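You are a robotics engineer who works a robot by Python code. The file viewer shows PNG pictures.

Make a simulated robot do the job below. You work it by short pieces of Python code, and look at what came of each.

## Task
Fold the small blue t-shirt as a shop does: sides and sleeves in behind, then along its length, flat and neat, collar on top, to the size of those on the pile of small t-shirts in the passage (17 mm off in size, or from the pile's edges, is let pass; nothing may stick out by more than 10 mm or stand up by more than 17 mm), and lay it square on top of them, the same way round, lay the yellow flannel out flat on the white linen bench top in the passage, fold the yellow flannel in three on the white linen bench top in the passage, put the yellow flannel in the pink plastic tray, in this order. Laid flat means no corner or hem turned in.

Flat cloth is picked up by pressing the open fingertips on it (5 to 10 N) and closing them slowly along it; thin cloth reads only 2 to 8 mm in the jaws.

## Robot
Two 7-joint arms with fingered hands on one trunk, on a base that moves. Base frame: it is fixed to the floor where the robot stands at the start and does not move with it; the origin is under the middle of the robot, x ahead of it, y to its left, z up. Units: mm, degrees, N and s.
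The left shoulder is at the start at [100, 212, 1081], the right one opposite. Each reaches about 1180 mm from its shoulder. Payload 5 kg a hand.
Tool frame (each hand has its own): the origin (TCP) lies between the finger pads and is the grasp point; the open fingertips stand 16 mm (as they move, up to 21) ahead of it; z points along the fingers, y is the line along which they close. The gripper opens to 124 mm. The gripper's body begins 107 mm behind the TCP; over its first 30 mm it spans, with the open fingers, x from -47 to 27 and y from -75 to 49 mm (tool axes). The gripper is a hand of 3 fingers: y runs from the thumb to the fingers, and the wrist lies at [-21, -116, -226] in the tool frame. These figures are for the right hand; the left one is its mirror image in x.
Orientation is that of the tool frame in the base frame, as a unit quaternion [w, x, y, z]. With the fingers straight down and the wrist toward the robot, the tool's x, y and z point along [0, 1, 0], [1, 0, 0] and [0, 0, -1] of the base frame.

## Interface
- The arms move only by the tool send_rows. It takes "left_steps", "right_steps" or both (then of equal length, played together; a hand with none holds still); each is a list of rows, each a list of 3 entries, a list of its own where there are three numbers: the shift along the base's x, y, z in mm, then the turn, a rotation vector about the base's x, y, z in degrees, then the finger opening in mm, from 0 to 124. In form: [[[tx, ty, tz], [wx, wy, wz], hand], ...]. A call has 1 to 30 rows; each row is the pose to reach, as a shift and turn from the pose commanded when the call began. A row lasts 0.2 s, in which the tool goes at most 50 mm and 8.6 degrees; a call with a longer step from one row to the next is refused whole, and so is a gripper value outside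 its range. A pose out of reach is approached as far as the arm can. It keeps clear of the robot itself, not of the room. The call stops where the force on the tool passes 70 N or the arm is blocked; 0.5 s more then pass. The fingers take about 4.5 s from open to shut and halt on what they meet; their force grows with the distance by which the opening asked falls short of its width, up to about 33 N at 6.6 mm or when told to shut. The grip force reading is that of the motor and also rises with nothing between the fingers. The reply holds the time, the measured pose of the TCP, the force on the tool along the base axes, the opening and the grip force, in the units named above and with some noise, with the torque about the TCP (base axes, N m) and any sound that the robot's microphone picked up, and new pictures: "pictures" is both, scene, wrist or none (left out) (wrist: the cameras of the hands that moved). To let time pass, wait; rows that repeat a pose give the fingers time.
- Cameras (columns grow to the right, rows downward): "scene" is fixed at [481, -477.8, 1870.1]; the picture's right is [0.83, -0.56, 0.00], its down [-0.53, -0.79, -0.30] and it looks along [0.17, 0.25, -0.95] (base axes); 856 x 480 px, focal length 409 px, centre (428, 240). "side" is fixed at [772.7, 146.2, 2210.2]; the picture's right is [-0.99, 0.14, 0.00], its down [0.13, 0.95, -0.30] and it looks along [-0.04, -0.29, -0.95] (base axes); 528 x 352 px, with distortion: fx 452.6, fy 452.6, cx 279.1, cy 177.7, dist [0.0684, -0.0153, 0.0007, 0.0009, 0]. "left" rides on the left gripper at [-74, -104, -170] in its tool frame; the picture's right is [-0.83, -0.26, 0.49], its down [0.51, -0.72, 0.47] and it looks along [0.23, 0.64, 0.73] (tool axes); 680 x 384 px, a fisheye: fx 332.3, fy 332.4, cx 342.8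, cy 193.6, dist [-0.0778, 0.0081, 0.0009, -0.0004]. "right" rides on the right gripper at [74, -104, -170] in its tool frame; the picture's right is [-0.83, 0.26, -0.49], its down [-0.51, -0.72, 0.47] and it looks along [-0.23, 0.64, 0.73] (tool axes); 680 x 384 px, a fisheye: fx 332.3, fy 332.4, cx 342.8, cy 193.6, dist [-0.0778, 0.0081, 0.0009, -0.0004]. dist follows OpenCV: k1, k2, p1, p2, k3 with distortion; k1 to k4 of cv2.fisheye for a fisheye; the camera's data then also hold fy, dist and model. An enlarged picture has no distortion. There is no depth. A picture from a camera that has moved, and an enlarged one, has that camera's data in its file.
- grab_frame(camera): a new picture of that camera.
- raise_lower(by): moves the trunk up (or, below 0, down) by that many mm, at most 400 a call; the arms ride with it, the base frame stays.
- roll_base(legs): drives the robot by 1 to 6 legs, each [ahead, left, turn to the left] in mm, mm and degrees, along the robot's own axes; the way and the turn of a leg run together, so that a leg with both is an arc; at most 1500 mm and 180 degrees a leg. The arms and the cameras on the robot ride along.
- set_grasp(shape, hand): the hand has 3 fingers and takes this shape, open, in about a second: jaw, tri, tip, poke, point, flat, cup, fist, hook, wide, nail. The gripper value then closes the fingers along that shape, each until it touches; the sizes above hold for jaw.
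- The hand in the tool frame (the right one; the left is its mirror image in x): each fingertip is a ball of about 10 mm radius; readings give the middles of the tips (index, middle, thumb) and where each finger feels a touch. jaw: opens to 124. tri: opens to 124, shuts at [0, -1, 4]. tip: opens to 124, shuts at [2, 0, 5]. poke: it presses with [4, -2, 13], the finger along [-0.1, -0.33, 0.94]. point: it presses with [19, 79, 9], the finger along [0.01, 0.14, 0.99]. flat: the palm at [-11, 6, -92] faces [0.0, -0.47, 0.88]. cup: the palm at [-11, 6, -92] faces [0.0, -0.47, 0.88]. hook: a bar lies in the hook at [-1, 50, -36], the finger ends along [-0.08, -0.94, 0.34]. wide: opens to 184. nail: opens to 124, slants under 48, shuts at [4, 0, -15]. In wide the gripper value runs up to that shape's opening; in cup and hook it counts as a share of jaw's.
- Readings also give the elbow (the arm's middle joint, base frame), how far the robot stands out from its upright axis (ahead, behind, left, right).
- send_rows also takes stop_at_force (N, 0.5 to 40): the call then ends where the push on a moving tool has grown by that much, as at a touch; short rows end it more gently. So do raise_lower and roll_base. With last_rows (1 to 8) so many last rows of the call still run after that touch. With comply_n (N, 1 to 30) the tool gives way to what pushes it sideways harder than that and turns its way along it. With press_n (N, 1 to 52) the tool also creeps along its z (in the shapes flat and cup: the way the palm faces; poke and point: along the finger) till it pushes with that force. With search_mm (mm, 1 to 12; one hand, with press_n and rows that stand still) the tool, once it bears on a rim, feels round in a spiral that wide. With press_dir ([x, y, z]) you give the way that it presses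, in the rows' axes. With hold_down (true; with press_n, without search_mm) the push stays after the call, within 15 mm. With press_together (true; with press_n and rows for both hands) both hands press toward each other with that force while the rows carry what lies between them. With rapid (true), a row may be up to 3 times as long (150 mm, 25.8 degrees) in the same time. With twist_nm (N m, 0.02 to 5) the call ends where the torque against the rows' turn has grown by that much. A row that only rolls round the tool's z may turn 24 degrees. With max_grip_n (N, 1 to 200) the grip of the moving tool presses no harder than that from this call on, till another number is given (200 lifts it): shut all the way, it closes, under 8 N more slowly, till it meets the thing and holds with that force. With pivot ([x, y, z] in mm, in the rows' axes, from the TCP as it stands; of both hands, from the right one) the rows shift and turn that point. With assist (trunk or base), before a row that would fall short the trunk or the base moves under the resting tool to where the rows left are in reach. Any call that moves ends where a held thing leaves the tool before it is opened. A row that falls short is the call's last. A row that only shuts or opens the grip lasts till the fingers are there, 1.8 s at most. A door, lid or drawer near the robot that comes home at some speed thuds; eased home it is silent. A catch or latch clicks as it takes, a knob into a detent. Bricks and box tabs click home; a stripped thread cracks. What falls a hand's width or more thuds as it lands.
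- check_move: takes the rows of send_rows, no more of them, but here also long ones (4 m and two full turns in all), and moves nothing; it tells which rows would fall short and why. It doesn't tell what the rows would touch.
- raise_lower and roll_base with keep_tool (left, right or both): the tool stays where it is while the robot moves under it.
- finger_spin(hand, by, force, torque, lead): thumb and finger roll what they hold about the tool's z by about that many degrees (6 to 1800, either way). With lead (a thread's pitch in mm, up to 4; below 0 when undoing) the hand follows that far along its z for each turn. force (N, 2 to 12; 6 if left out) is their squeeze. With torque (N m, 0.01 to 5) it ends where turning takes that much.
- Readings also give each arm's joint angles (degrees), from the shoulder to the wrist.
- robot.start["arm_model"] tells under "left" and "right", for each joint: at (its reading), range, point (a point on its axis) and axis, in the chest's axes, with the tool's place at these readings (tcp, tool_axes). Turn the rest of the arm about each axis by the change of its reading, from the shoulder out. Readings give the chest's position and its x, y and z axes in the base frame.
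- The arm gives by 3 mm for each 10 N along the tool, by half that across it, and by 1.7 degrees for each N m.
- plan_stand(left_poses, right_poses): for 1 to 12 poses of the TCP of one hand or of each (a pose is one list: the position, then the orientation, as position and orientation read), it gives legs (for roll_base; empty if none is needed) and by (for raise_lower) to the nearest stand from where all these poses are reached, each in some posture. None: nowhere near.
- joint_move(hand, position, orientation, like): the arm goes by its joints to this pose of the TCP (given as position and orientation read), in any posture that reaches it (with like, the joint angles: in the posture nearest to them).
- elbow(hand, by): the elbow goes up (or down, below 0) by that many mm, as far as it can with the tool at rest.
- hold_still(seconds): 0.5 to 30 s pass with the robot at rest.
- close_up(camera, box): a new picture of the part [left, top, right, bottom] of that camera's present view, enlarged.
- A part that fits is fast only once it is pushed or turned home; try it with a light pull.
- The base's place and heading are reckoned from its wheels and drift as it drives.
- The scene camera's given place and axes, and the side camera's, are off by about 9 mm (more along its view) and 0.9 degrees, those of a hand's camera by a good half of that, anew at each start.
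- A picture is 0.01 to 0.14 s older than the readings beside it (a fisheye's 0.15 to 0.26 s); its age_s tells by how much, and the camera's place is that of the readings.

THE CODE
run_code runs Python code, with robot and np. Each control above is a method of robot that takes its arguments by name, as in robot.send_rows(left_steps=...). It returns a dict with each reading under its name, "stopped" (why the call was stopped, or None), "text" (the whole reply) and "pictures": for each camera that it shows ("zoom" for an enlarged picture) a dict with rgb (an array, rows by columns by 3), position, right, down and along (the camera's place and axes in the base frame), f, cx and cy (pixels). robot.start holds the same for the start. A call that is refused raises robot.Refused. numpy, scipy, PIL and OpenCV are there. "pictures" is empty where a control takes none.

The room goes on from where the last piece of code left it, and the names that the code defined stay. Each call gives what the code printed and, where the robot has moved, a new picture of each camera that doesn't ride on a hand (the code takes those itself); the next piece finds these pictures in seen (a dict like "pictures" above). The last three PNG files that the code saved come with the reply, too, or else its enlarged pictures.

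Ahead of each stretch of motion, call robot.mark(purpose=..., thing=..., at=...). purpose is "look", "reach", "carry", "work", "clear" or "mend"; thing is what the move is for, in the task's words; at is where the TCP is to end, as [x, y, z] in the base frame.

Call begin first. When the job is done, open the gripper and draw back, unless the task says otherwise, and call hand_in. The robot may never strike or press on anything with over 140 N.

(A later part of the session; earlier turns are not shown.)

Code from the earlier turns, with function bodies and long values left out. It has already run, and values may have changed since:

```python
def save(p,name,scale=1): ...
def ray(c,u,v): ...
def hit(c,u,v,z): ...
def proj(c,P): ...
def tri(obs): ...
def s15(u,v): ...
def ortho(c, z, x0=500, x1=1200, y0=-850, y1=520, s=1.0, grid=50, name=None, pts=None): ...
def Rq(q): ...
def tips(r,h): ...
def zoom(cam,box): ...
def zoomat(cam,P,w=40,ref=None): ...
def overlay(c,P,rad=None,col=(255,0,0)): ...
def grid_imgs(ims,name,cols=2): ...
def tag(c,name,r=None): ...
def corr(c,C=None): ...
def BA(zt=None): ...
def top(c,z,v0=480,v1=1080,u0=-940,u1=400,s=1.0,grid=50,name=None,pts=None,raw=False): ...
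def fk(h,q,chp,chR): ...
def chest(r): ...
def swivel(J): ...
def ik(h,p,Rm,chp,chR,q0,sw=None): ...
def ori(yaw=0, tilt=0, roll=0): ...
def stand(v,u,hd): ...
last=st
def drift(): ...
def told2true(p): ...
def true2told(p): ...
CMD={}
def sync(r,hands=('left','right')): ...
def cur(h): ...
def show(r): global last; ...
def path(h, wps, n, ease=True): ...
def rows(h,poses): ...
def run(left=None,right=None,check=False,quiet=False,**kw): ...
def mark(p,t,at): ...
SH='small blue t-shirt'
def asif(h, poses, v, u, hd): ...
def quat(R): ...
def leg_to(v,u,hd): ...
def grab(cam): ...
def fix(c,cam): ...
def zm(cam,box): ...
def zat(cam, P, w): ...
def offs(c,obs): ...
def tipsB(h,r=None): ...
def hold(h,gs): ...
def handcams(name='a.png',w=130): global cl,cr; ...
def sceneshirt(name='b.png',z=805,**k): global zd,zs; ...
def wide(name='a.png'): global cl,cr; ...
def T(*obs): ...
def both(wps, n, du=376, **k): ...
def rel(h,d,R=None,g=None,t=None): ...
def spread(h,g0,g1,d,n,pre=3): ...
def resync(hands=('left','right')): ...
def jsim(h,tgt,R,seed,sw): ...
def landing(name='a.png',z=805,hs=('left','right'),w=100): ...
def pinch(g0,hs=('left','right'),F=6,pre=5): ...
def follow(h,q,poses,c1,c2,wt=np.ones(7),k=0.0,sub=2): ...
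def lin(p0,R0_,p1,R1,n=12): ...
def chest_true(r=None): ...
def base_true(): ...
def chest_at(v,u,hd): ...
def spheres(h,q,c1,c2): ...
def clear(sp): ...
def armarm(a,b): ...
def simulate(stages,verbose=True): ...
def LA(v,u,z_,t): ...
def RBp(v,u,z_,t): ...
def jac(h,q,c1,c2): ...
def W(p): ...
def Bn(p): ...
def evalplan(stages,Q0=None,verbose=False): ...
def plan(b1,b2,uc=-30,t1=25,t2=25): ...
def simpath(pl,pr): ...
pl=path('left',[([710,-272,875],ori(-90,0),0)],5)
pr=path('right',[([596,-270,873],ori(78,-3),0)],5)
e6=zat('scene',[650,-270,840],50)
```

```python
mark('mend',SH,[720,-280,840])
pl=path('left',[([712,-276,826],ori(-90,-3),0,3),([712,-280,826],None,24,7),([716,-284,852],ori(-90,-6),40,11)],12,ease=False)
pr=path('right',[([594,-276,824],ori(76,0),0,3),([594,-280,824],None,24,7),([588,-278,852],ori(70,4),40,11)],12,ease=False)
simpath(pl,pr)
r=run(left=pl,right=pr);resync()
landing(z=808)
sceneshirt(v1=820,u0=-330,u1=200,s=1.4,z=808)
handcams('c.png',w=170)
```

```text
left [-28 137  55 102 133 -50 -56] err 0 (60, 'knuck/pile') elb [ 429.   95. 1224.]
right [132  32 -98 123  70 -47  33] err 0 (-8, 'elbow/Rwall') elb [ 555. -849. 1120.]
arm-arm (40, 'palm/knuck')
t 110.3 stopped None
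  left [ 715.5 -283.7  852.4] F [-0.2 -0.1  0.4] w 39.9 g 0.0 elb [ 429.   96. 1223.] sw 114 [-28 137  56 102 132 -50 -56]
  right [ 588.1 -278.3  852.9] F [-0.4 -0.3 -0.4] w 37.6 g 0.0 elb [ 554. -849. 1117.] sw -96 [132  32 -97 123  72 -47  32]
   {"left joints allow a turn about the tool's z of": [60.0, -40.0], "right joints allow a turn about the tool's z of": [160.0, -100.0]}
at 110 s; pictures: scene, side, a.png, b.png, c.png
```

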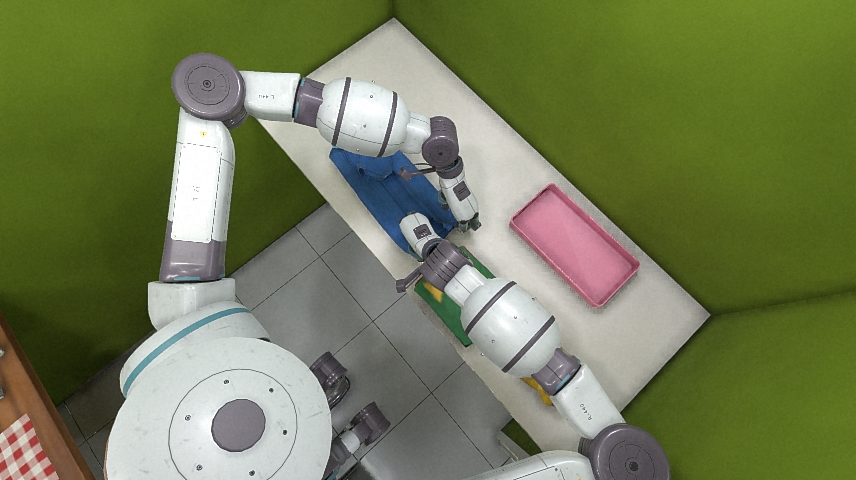

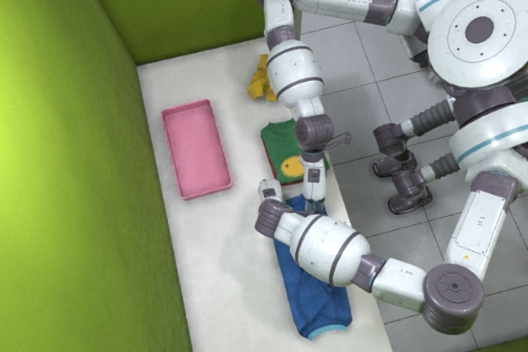

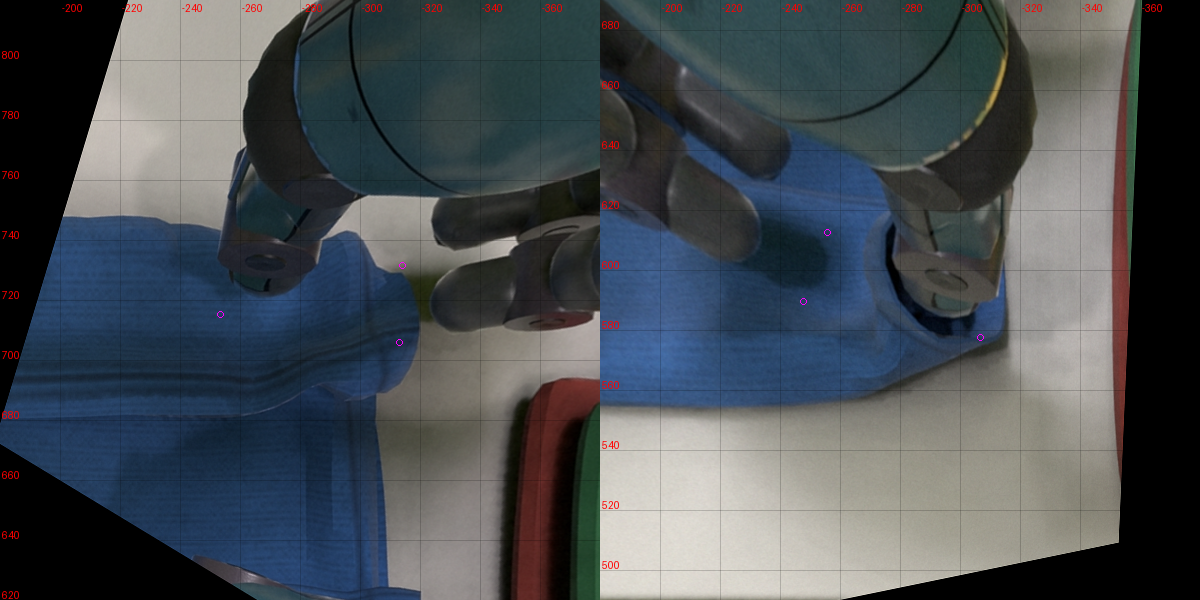

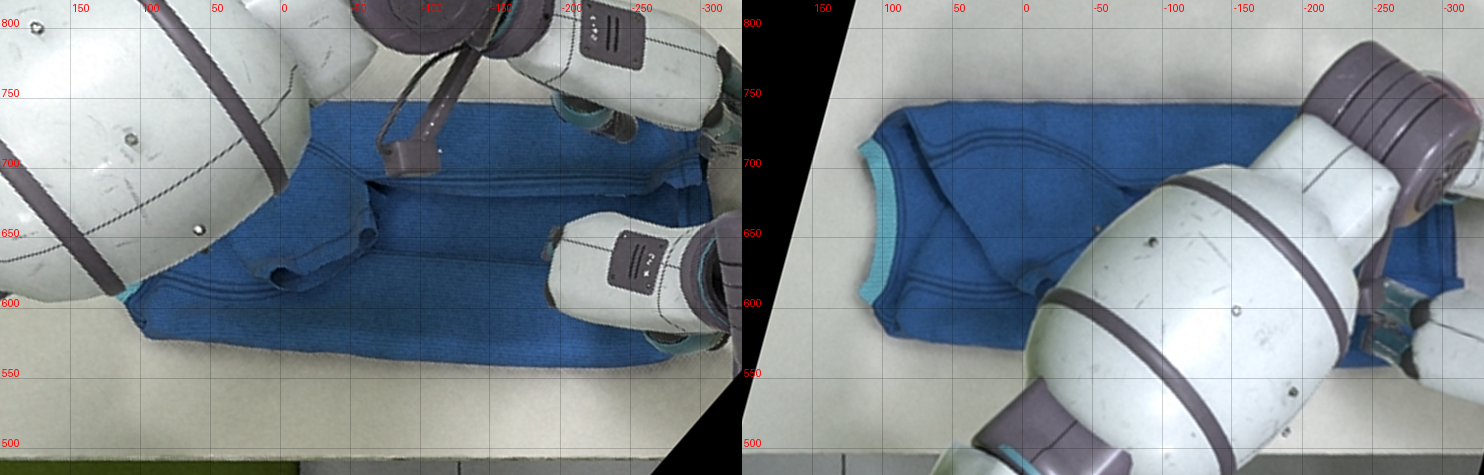

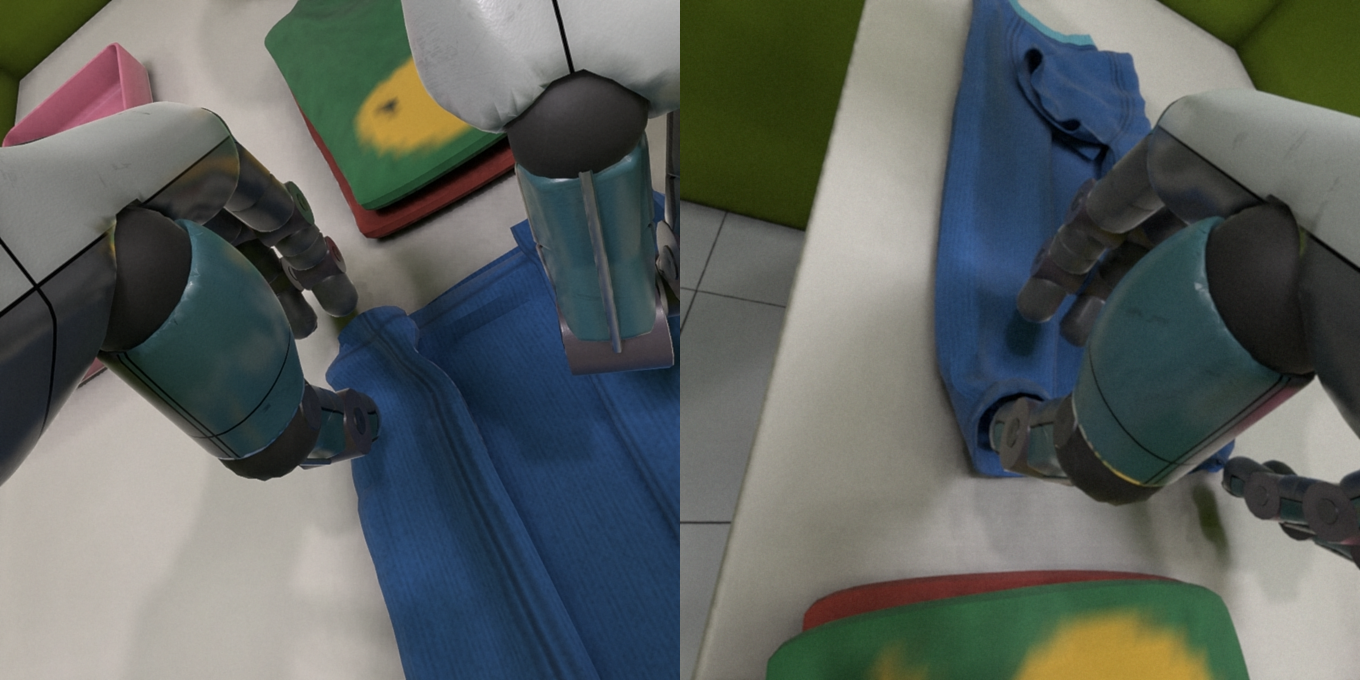

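```python
e1=zat('left',[715,-295,812],70);e2=zat('right',[585,-290,812],70);e3=zat('right',[715,-295,812],70);e4=zat('left',[600,-290,812],70)
grid_imgs([e1['rgb'],e2['rgb']],'a.png');grid_imgs([e3['rgb'],e4['rgb']],'b.png')
e5=zat('side',[650,-290,812],40);save(e5,'c.png',1.5)
```

```text
at 110 s; pictures: a.png, b.png, c.png
```

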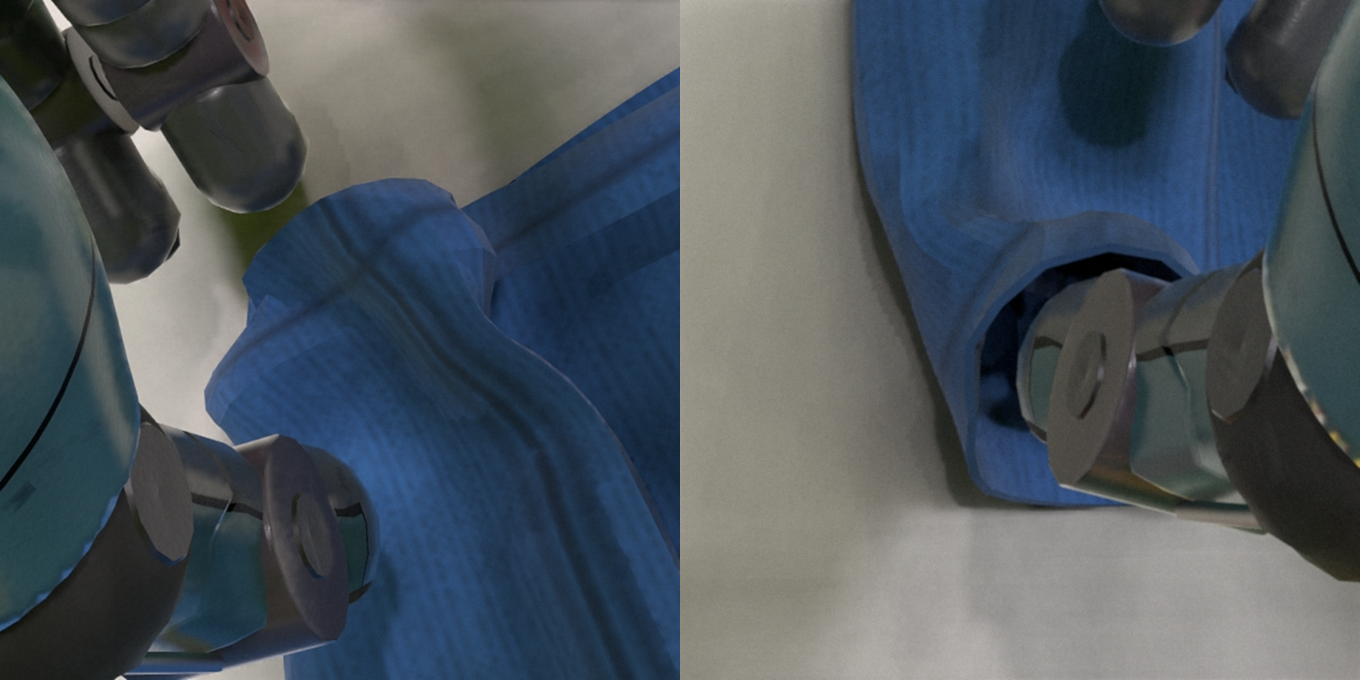

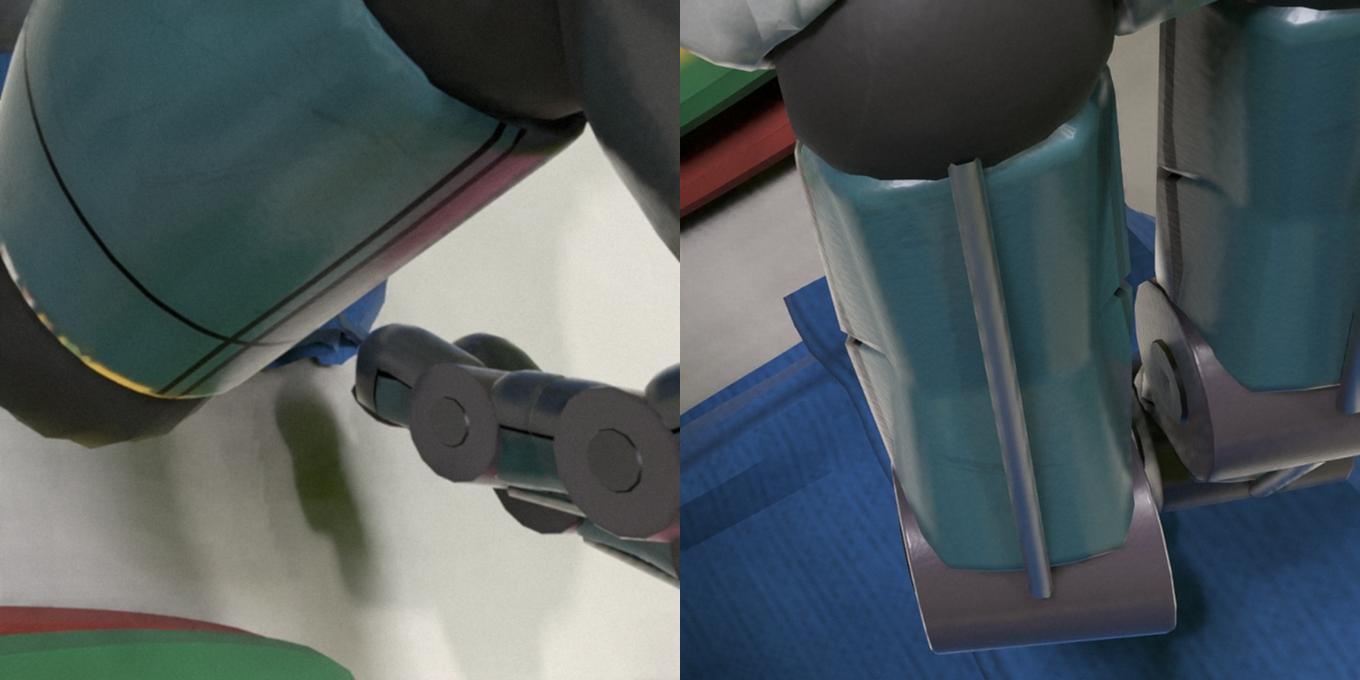

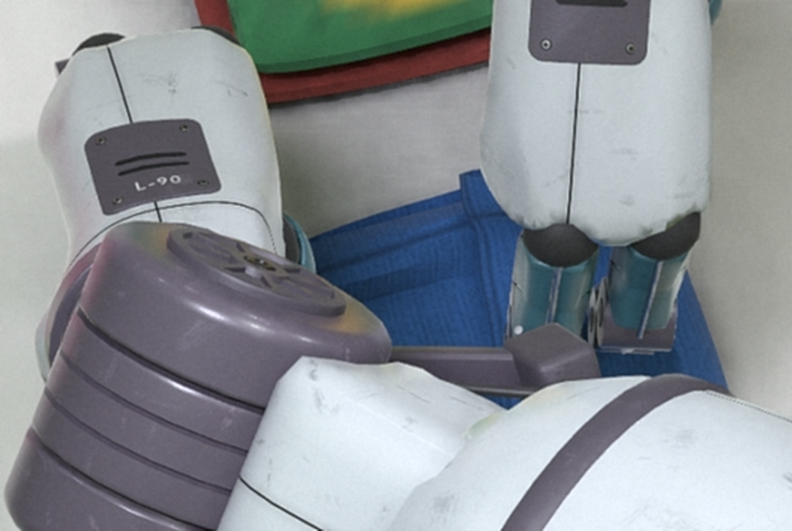

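```python
def go(left=None,right=None,minc=5,**kw):
    c1,c2=chest_true();o={};ok=True;n=len(left or right)
    for h,ps in(('left',left),('right',right)):
        mv=ps is not None; ps=ps or [cur(h)]*n
        f=follow(h,last[h+'_joint angles'],ps,c1,c2);o[h]=[spheres(h,x[0],c1,c2) for x in f]
        cl_=min(clear(s) for s in o[h]);er=max(x[1] for x in f)
        if mv: print('sim',h,f[-1][0].round().astype(int),'err',round(er),cl_)
        if mv and (cl_[0]<minc or er>3): ok=False
    aa=min(armarm(a,b) for a,b in zip(o['left'],o['right']));print('sim arm-arm',aa)
    if not ok or aa[0]<0: raise RuntimeError('not run: clearance')
    r=run(left=left,right=right,**kw);resync([h for h,p in(('left',left),('right',right)) if p is not None]);return r
mark('mend',SH,[588,-275,818])
r=robot.elbow(hand='right',by=80);show(r)
r=go(left=path('left',[([716,-270,845],ori(-90,-2),44),([716,-267,825],None,44)],5),right=path('right',[([589,-275,842],ori(76,6),44),([589,-275,823],None,44)],5))
r=run(left=hold('left',[44]*5),right=hold('right',[44]*5),press_n=9)
handcams()
```

```text
t 111.6 stopped None
  left [ 715.7 -283.6  851.9] F [ 0.1 -0.1  0.5] w 40.1 g 0.1 elb [ 429.   96. 1223.] sw 114 [-28 137  56 102 132 -50 -56]
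  right [ 588.2 -277.8  852.4] F [-0.  -0.3 -0.1] w 38.0 g 0.0 elb [ 547. -831. 1201.] sw -109 [ 144   29 -110  123   73  -36   37]
sim left [-32 134  57 101 134 -49 -61] err 0 (69, 'knuck/pile')
sim right [ 141   29 -112  122   73  -31   30] err 0 (6, 'elbow/Rwall')
sim arm-arm (51, 'knuck/knuck')
t 113.1 stopped None
  left [ 715.9 -267.4  824.9] F [-0.2 -0.6  1.3] w 44.5 g 0.2 elb [ 419.  116. 1193.] sw 112 [-32 134  57 101 134 -49 -61]
  right [ 589.  -273.9  822.4] F [-0.5  0.1 -0.6] w 42.6 g 0.1 elb [ 553. -833. 1174.] sw -108 [ 141   29 -112  121   74  -31   28]
   {"left joints allow a turn about the tool's z of": [70.0, -40.0], "right joints allow a turn about the tool's z of": [140.0, 0.0]}
t 114.6 stopped None
  left [ 716.1 -267.8  821.4] F [ 0.3 -1.   8. ] w 44.5 g 0.0 elb [ 419.  117. 1189.] sw 112 [-32 134  57 101 134 -48 -61]
  right [ 588.4 -274.2  817.9] F [ 0.2 -1.5  7.7] w 43.5 g 0.1 elb [ 555. -831. 1171.] sw -108 [ 140   29 -112  121   73  -31   29]
   {'left_mean force': [-0.2, -0.76, 5.07], 'right_mean force': [-0.07, -1.21, 5.6], 'right_touch': [None, None, [3.9, -37.3, 16.2]], "left joints allow a turn about the tool's z of": [70.0, -40.0], "right joints allow a turn about the tool's z of": [140.0, 0.0]}
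at 115 s; pictures: scene, side, a.png
```

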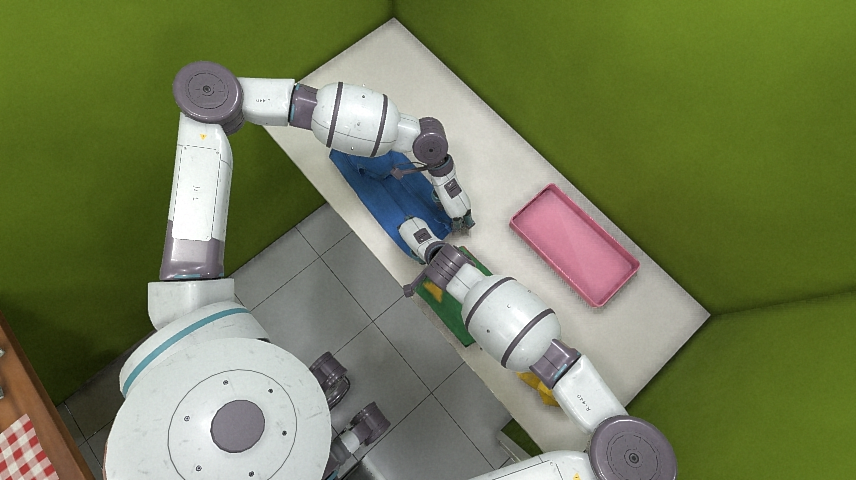

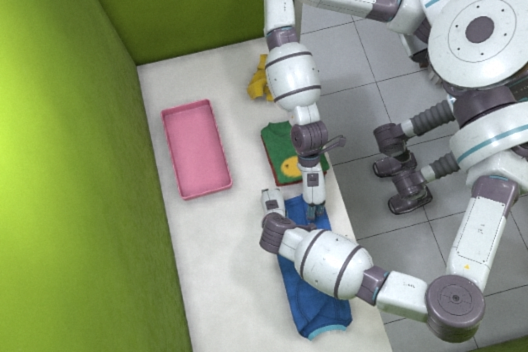

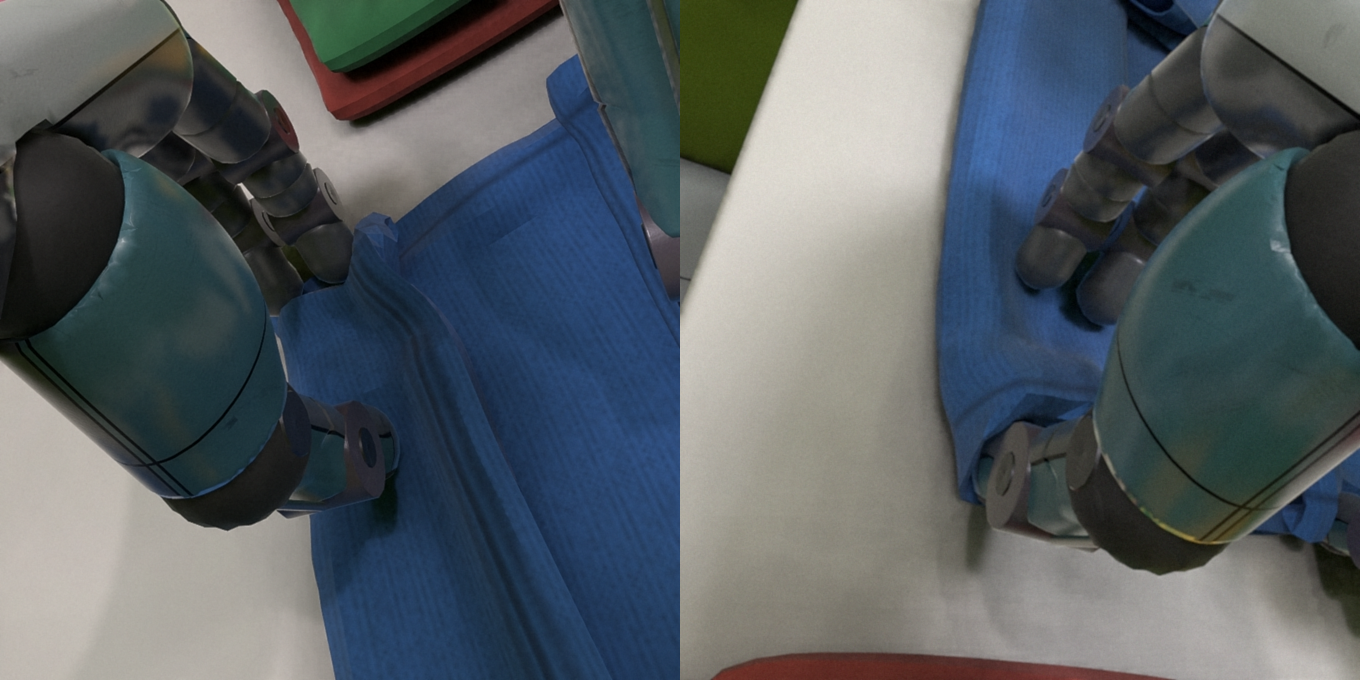

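```python
p,R,g=cur('left')
gs=[40,36,32,28,24,20,16,12,5,0,0]
pl=[(p,ori(-90,min(1.5,-2+1.75*(i+1))),x) for i,x in enumerate(gs)]
r=run(left=pl,right=hold('right',gs),press_n=9)
for h in('left','right'): CMD[h][2]=0.;CMD[h][0][2]-=5
mark('work',SH,[716,-270,1020])
r=go(left=path('left',[([716,-266,880],ori(-90,2),0)],5),right=path('right',[([589,-270,878],ori(78,0),0)],5))
handcams(w=170)
e3=zat('right',[690,-275,850],110);e4=zat('left',[620,-270,850],110);grid_imgs([e3['rgb'],e4['rgb']],'b.png')
```

```text
t 119.7 stopped None
  left [ 715.5 -267.7  818.6] F [-1.2  1.2  8.7] w 8.2 g 32.8 elb [ 416.  125. 1176.] sw 111 [-34 132  59 101 136 -49 -64]
  right [ 589.8 -272.7  814.5] F [2.1 0.5 8.9] w 4.6 g 33.0 elb [ 555. -833. 1164.] sw -108 [ 139   30 -111  121   72  -31   29]
   {'left_mean force': [-0.43, -0.16, 9.14], 'right_mean force': [-0.14, 0.43, 9.23], "left joints allow a turn about the tool's z of": [80.0, -40.0], "right joints allow a turn about the tool's z of": [140.0, 0.0]}
sim left [-30 131  60 101 138 -53 -62] err 0 (72, 'knuck/pile')
sim right [ 147   27 -109  118   91  -37   18] err 0 (11, 'elbow/Rwall')
sim arm-arm (49, 'knuck/knuck')
t 121.4 stopped None
  left [ 716.2 -265.4  880.9] F [-0.6  0.1  0.1] w 7.2 g 33.8 elb [ 402.  130. 1199.] sw 109 [-30 131  60 101 138 -53 -62]
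  right [ 587.7 -270.5  878.6] F [ 0.2 -0.3 -0.5] w 4.4 g 33.2 elb [ 549. -812. 1221.] sw -110 [ 146   27 -108  118   91  -39   18]
   {"left joints allow a turn about the tool's z of": [80.0, -50.0], "right joints allow a turn about the tool's z of": [170.0, -110.0]}
at 121 s; pictures: scene, side, a.png, b.png
```

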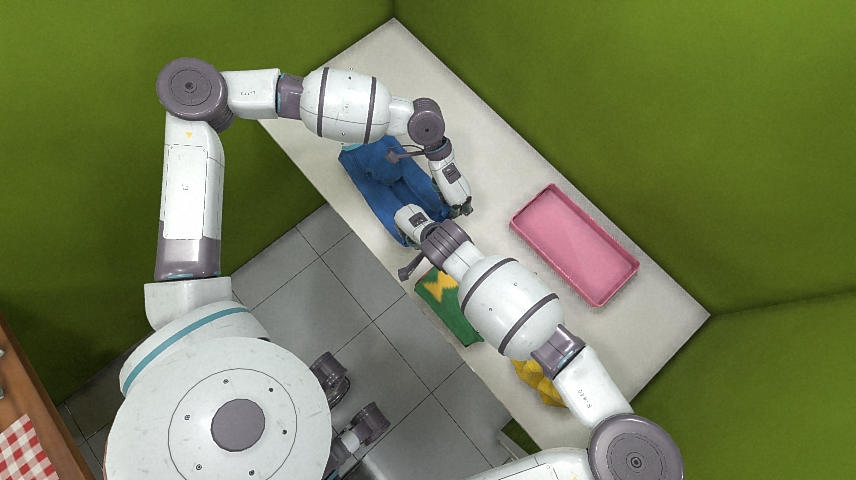

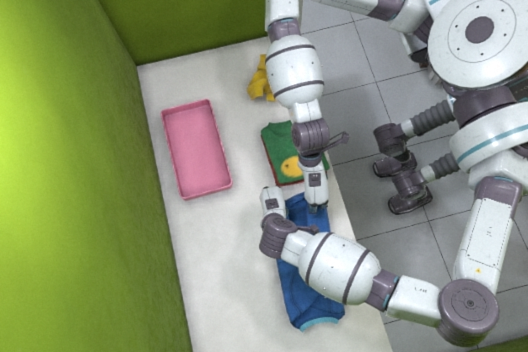

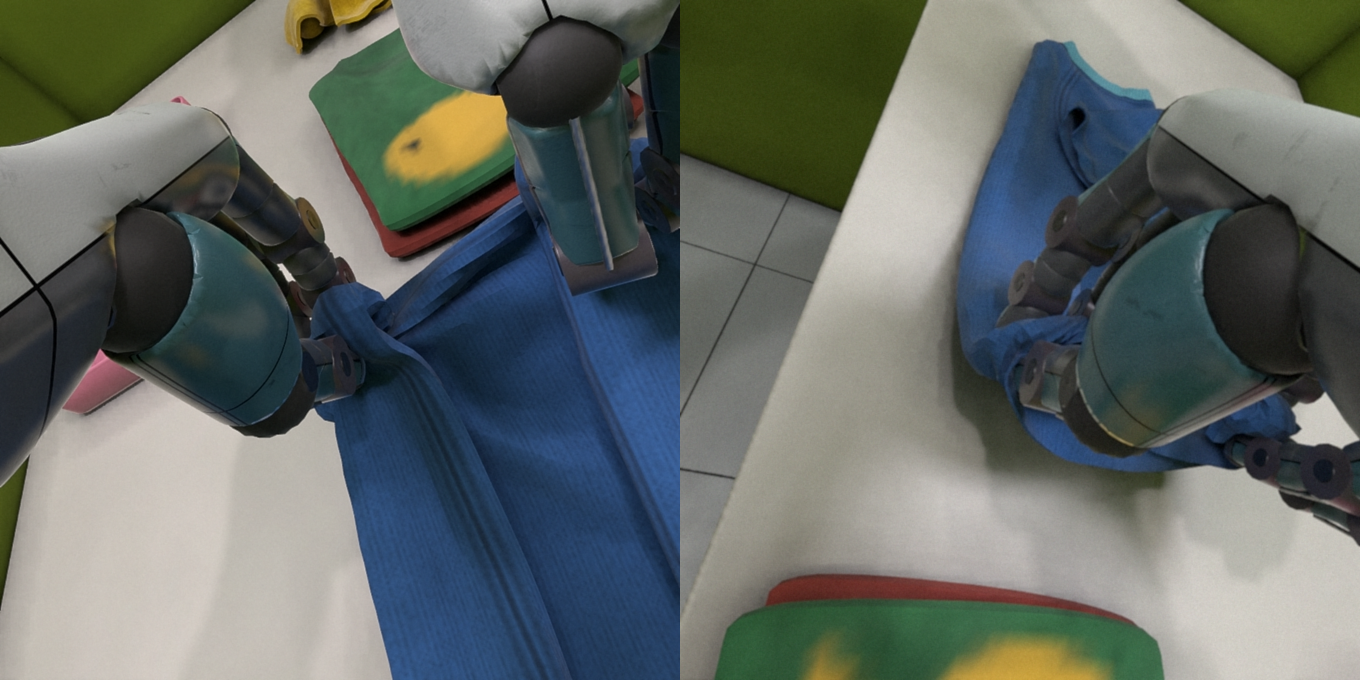

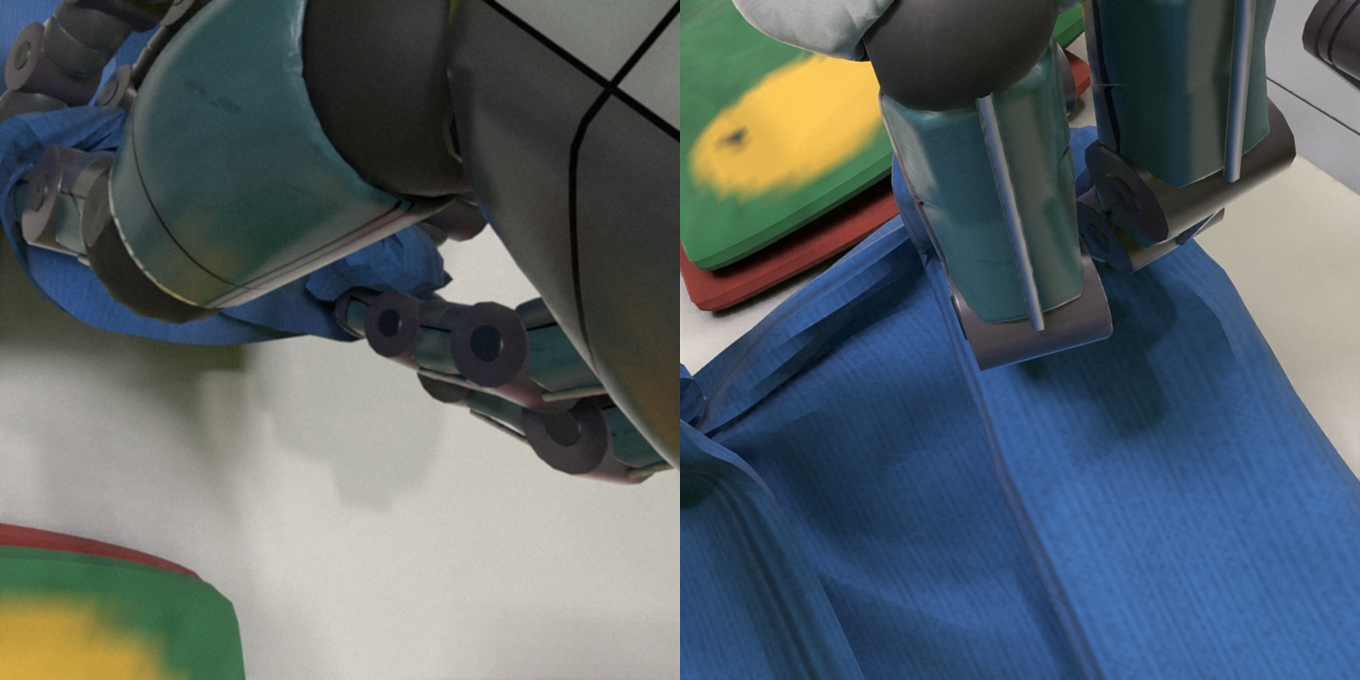

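```python
pl=path('left',[([722,-255,950],ori(-90,6),0),([724,-190,1000],ori(-90,12),0)],10)
pr=path('right',[([585,-257,948],ori(82,-6),0),([584,-190,998],ori(88,-14),0)],10)
r=go(left=pl,right=pr)
sceneshirt(v1=820,u0=-330,u1=200,s=1.4,z=806)
handcams(w=190)
```

```text
sim left [-27 123  67  94 149 -66 -69] err 0 (126, 'elbow/Lwall')
sim right [152  11 -98 100 115 -60   0] err 0 (29, 'elbow/Rwall')
sim arm-arm (53, 'knuck/knuck')
t 123.9 stopped None
  left [ 723.9 -189.6  999.7] F [-1.2 -0.5  0. ] w 7.2 g 33.2 elb [ 350.  169. 1196.] sw 100 [-27 123  68  93 149 -66 -69]
  right [ 584.7 -189.4  997.3] F [ 0.2  0.1 -1.2] w 4.4 g 33.2 elb [ 558. -686. 1275.] sw -110 [151  11 -97 100 114 -61   0]
   {"left joints allow a turn about the tool's z of": [120.0, -70.0], "right joints allow a turn about the tool's z of": [130.0, -90.0]}
at 124 s; pictures: scene, side, b.png, a.png
```

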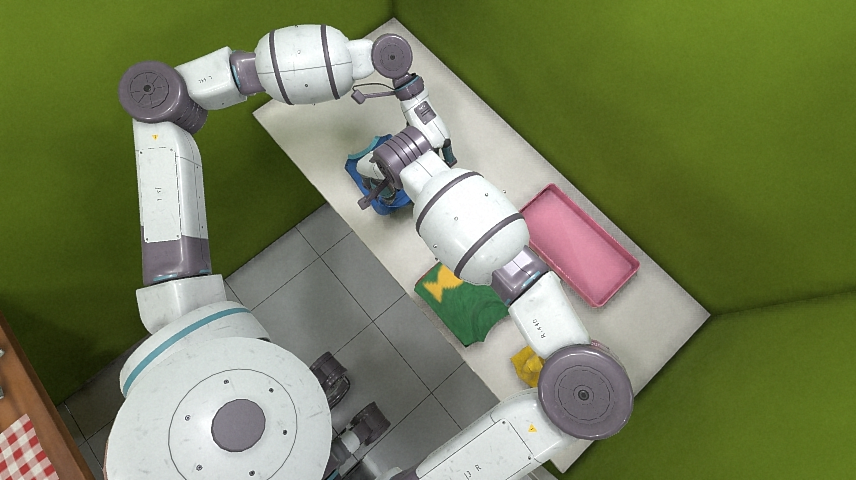

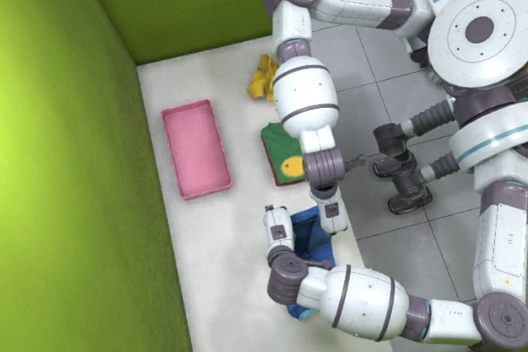

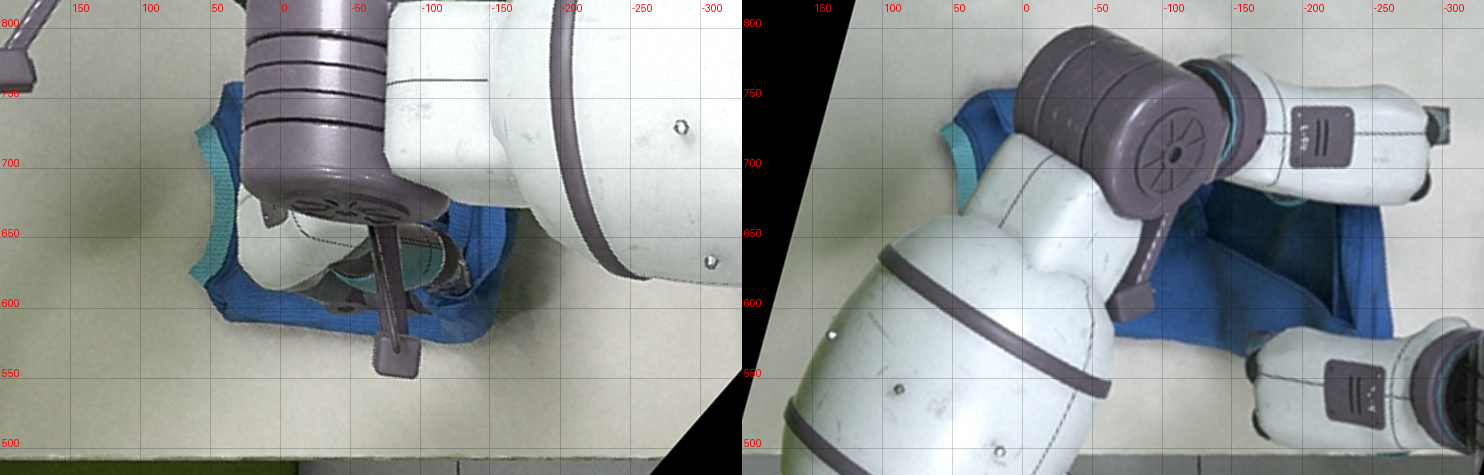

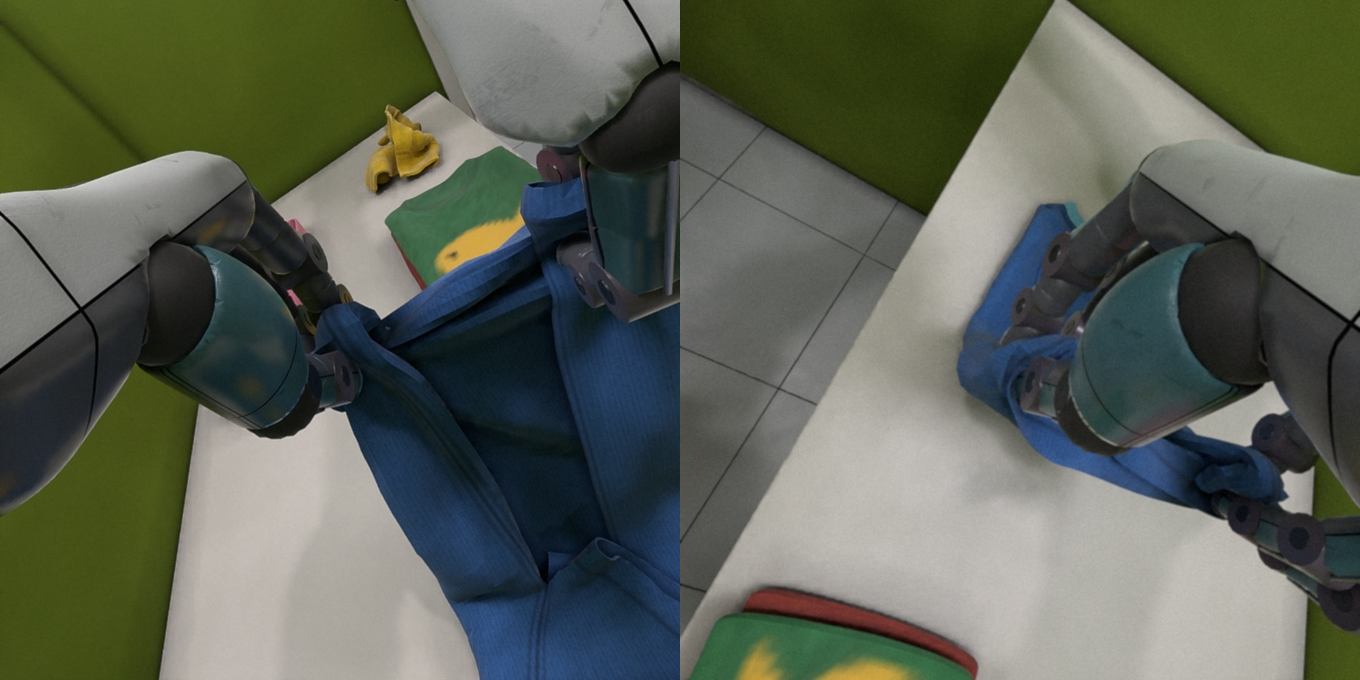

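```python
pl=path('left',[([731,-115,972],ori(-92,16),0),([738,-58,912],ori(-94,20),0),([742,-22,852],ori(-94,22),0)],14)
pr=path('right',[([593,-110,970],ori(88,-18),0),([601,-50,910],ori(86,-22),0),([606,-14,850],ori(86,-24),0)],14)
mark('work',SH,[742,-22,852])
r=go(left=pl,right=pr)
sceneshirt(v1=820,u0=-330,u1=200,s=1.4,z=812)
handcams(w=190)
```

```text
sim left [-45 119  68  73 158 -81 -99] err 0 (75, 'barrel/Lwall')
sim right [ 142  -17 -106   69  112  -64   -2] err 0 (92, 'knuck/bench')
sim arm-arm (53, 'knuck/palm')
t 127.3 stopped None
  left [742.5 -21.9 852.4] F [-1.5 -0.4  0.5] w 7.0 g 32.9 elb [ 344.  188. 1108.] sw 104 [-45 119  68  73 159 -81 -99]
  right [606.4 -14.2 850.2] F [-0.1  0.5 -1.1] w 4.4 g 33.3 elb [ 563. -466. 1119.] sw -97 [132 -15 -93  69  96 -75   1]
   {"left joints allow a turn about the tool's z of": [90.0, -70.0], "right joints allow a turn about the tool's z of": [70.0, -40.0]}
at 128 s; pictures: scene, side, b.png, a.png
```

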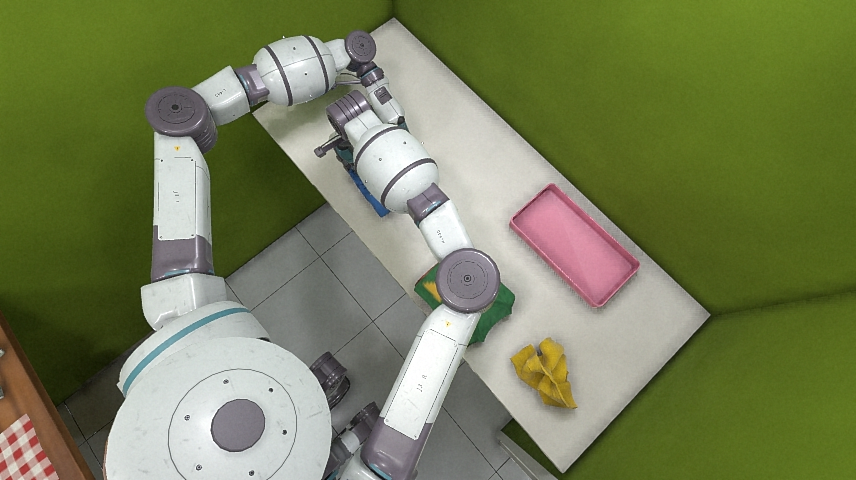

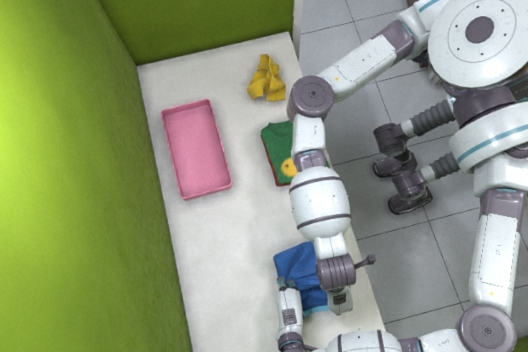

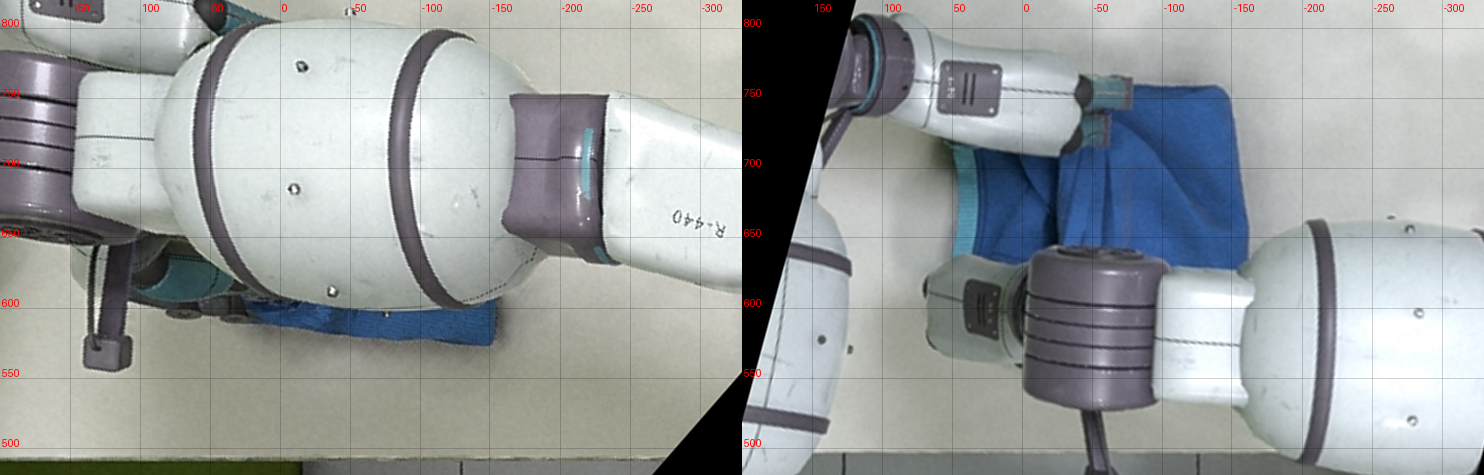

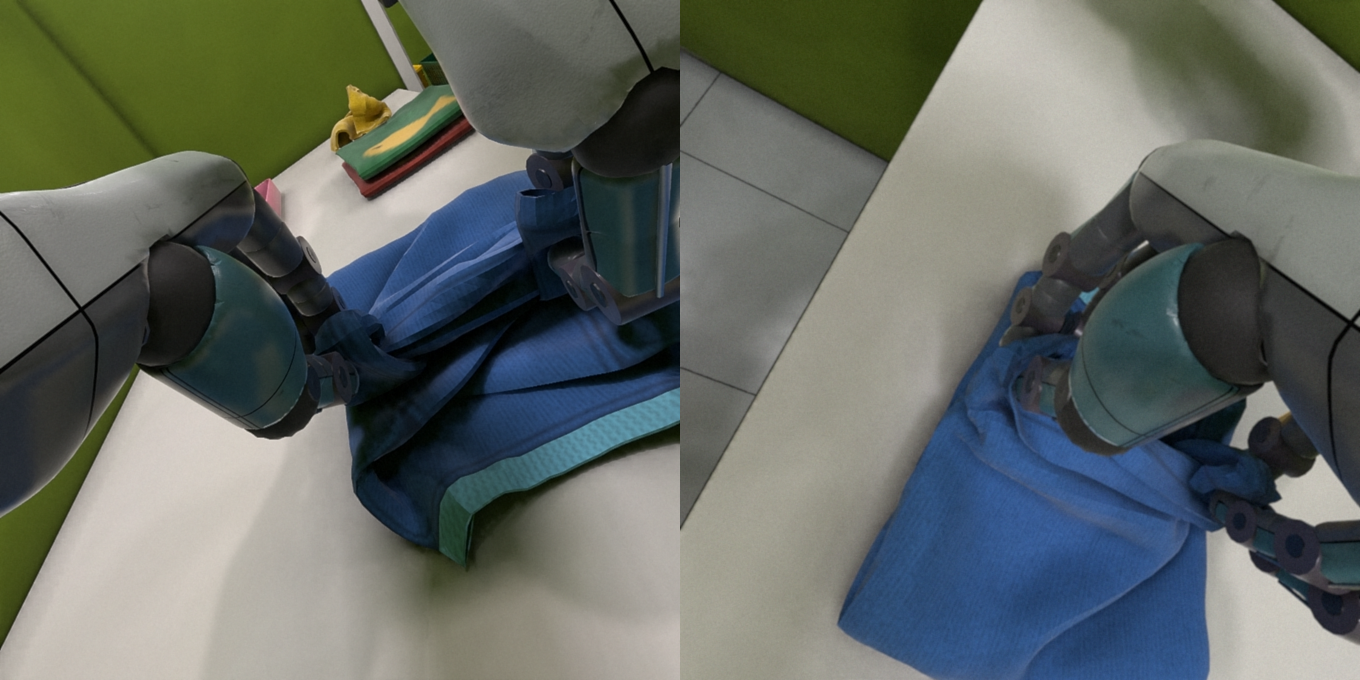

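```python
mark('clear',SH,[742,-15,850])
pl=path('left',[([742,-28,846],None,0,2),([742,-20,848],ori(-94,12),24,6),([742,-10,856],ori(-94,0),50,11)],11,ease=False)
pr=path('right',[([606,-20,844],None,0,2),([606,-12,846],ori(86,-14),24,6),([606,-2,854],ori(86,0),50,11)],11,ease=False)
r=go(left=pl,right=pr)
sceneshirt(v1=820,u0=-330,u1=200,s=1.4,z=812)
handcams(w=190)
```

```text
sim left [-35 120  62  81 139 -75 -87] err 0 (78, 'barrel/Lwall')
sim right [126  -3 -90  85  86 -53   7] err 0 (86, 'knuck/bench')
sim arm-arm (53, 'knuck/palm')
t 130.8 stopped None
  left [742.3 -10.5 856.2] F [ 0.1 -0.2  0.8] w 43.1 g 0.1 elb [ 341.  185. 1151.] sw 105 [-34 120  62  81 139 -75 -87]
  right [605.6  -3.  854. ] F [-0.2  0.1 -1. ] w 44.6 g 0.1 elb [ 593. -561. 1075.] sw -89 [126  -3 -89  85  86 -54   6]
   {"left joints allow a turn about the tool's z of": [100.0, -70.0], "right joints allow a turn about the tool's z of": [110.0, -80.0]}
at 131 s; pictures: scene, side, b.png, a.png
```

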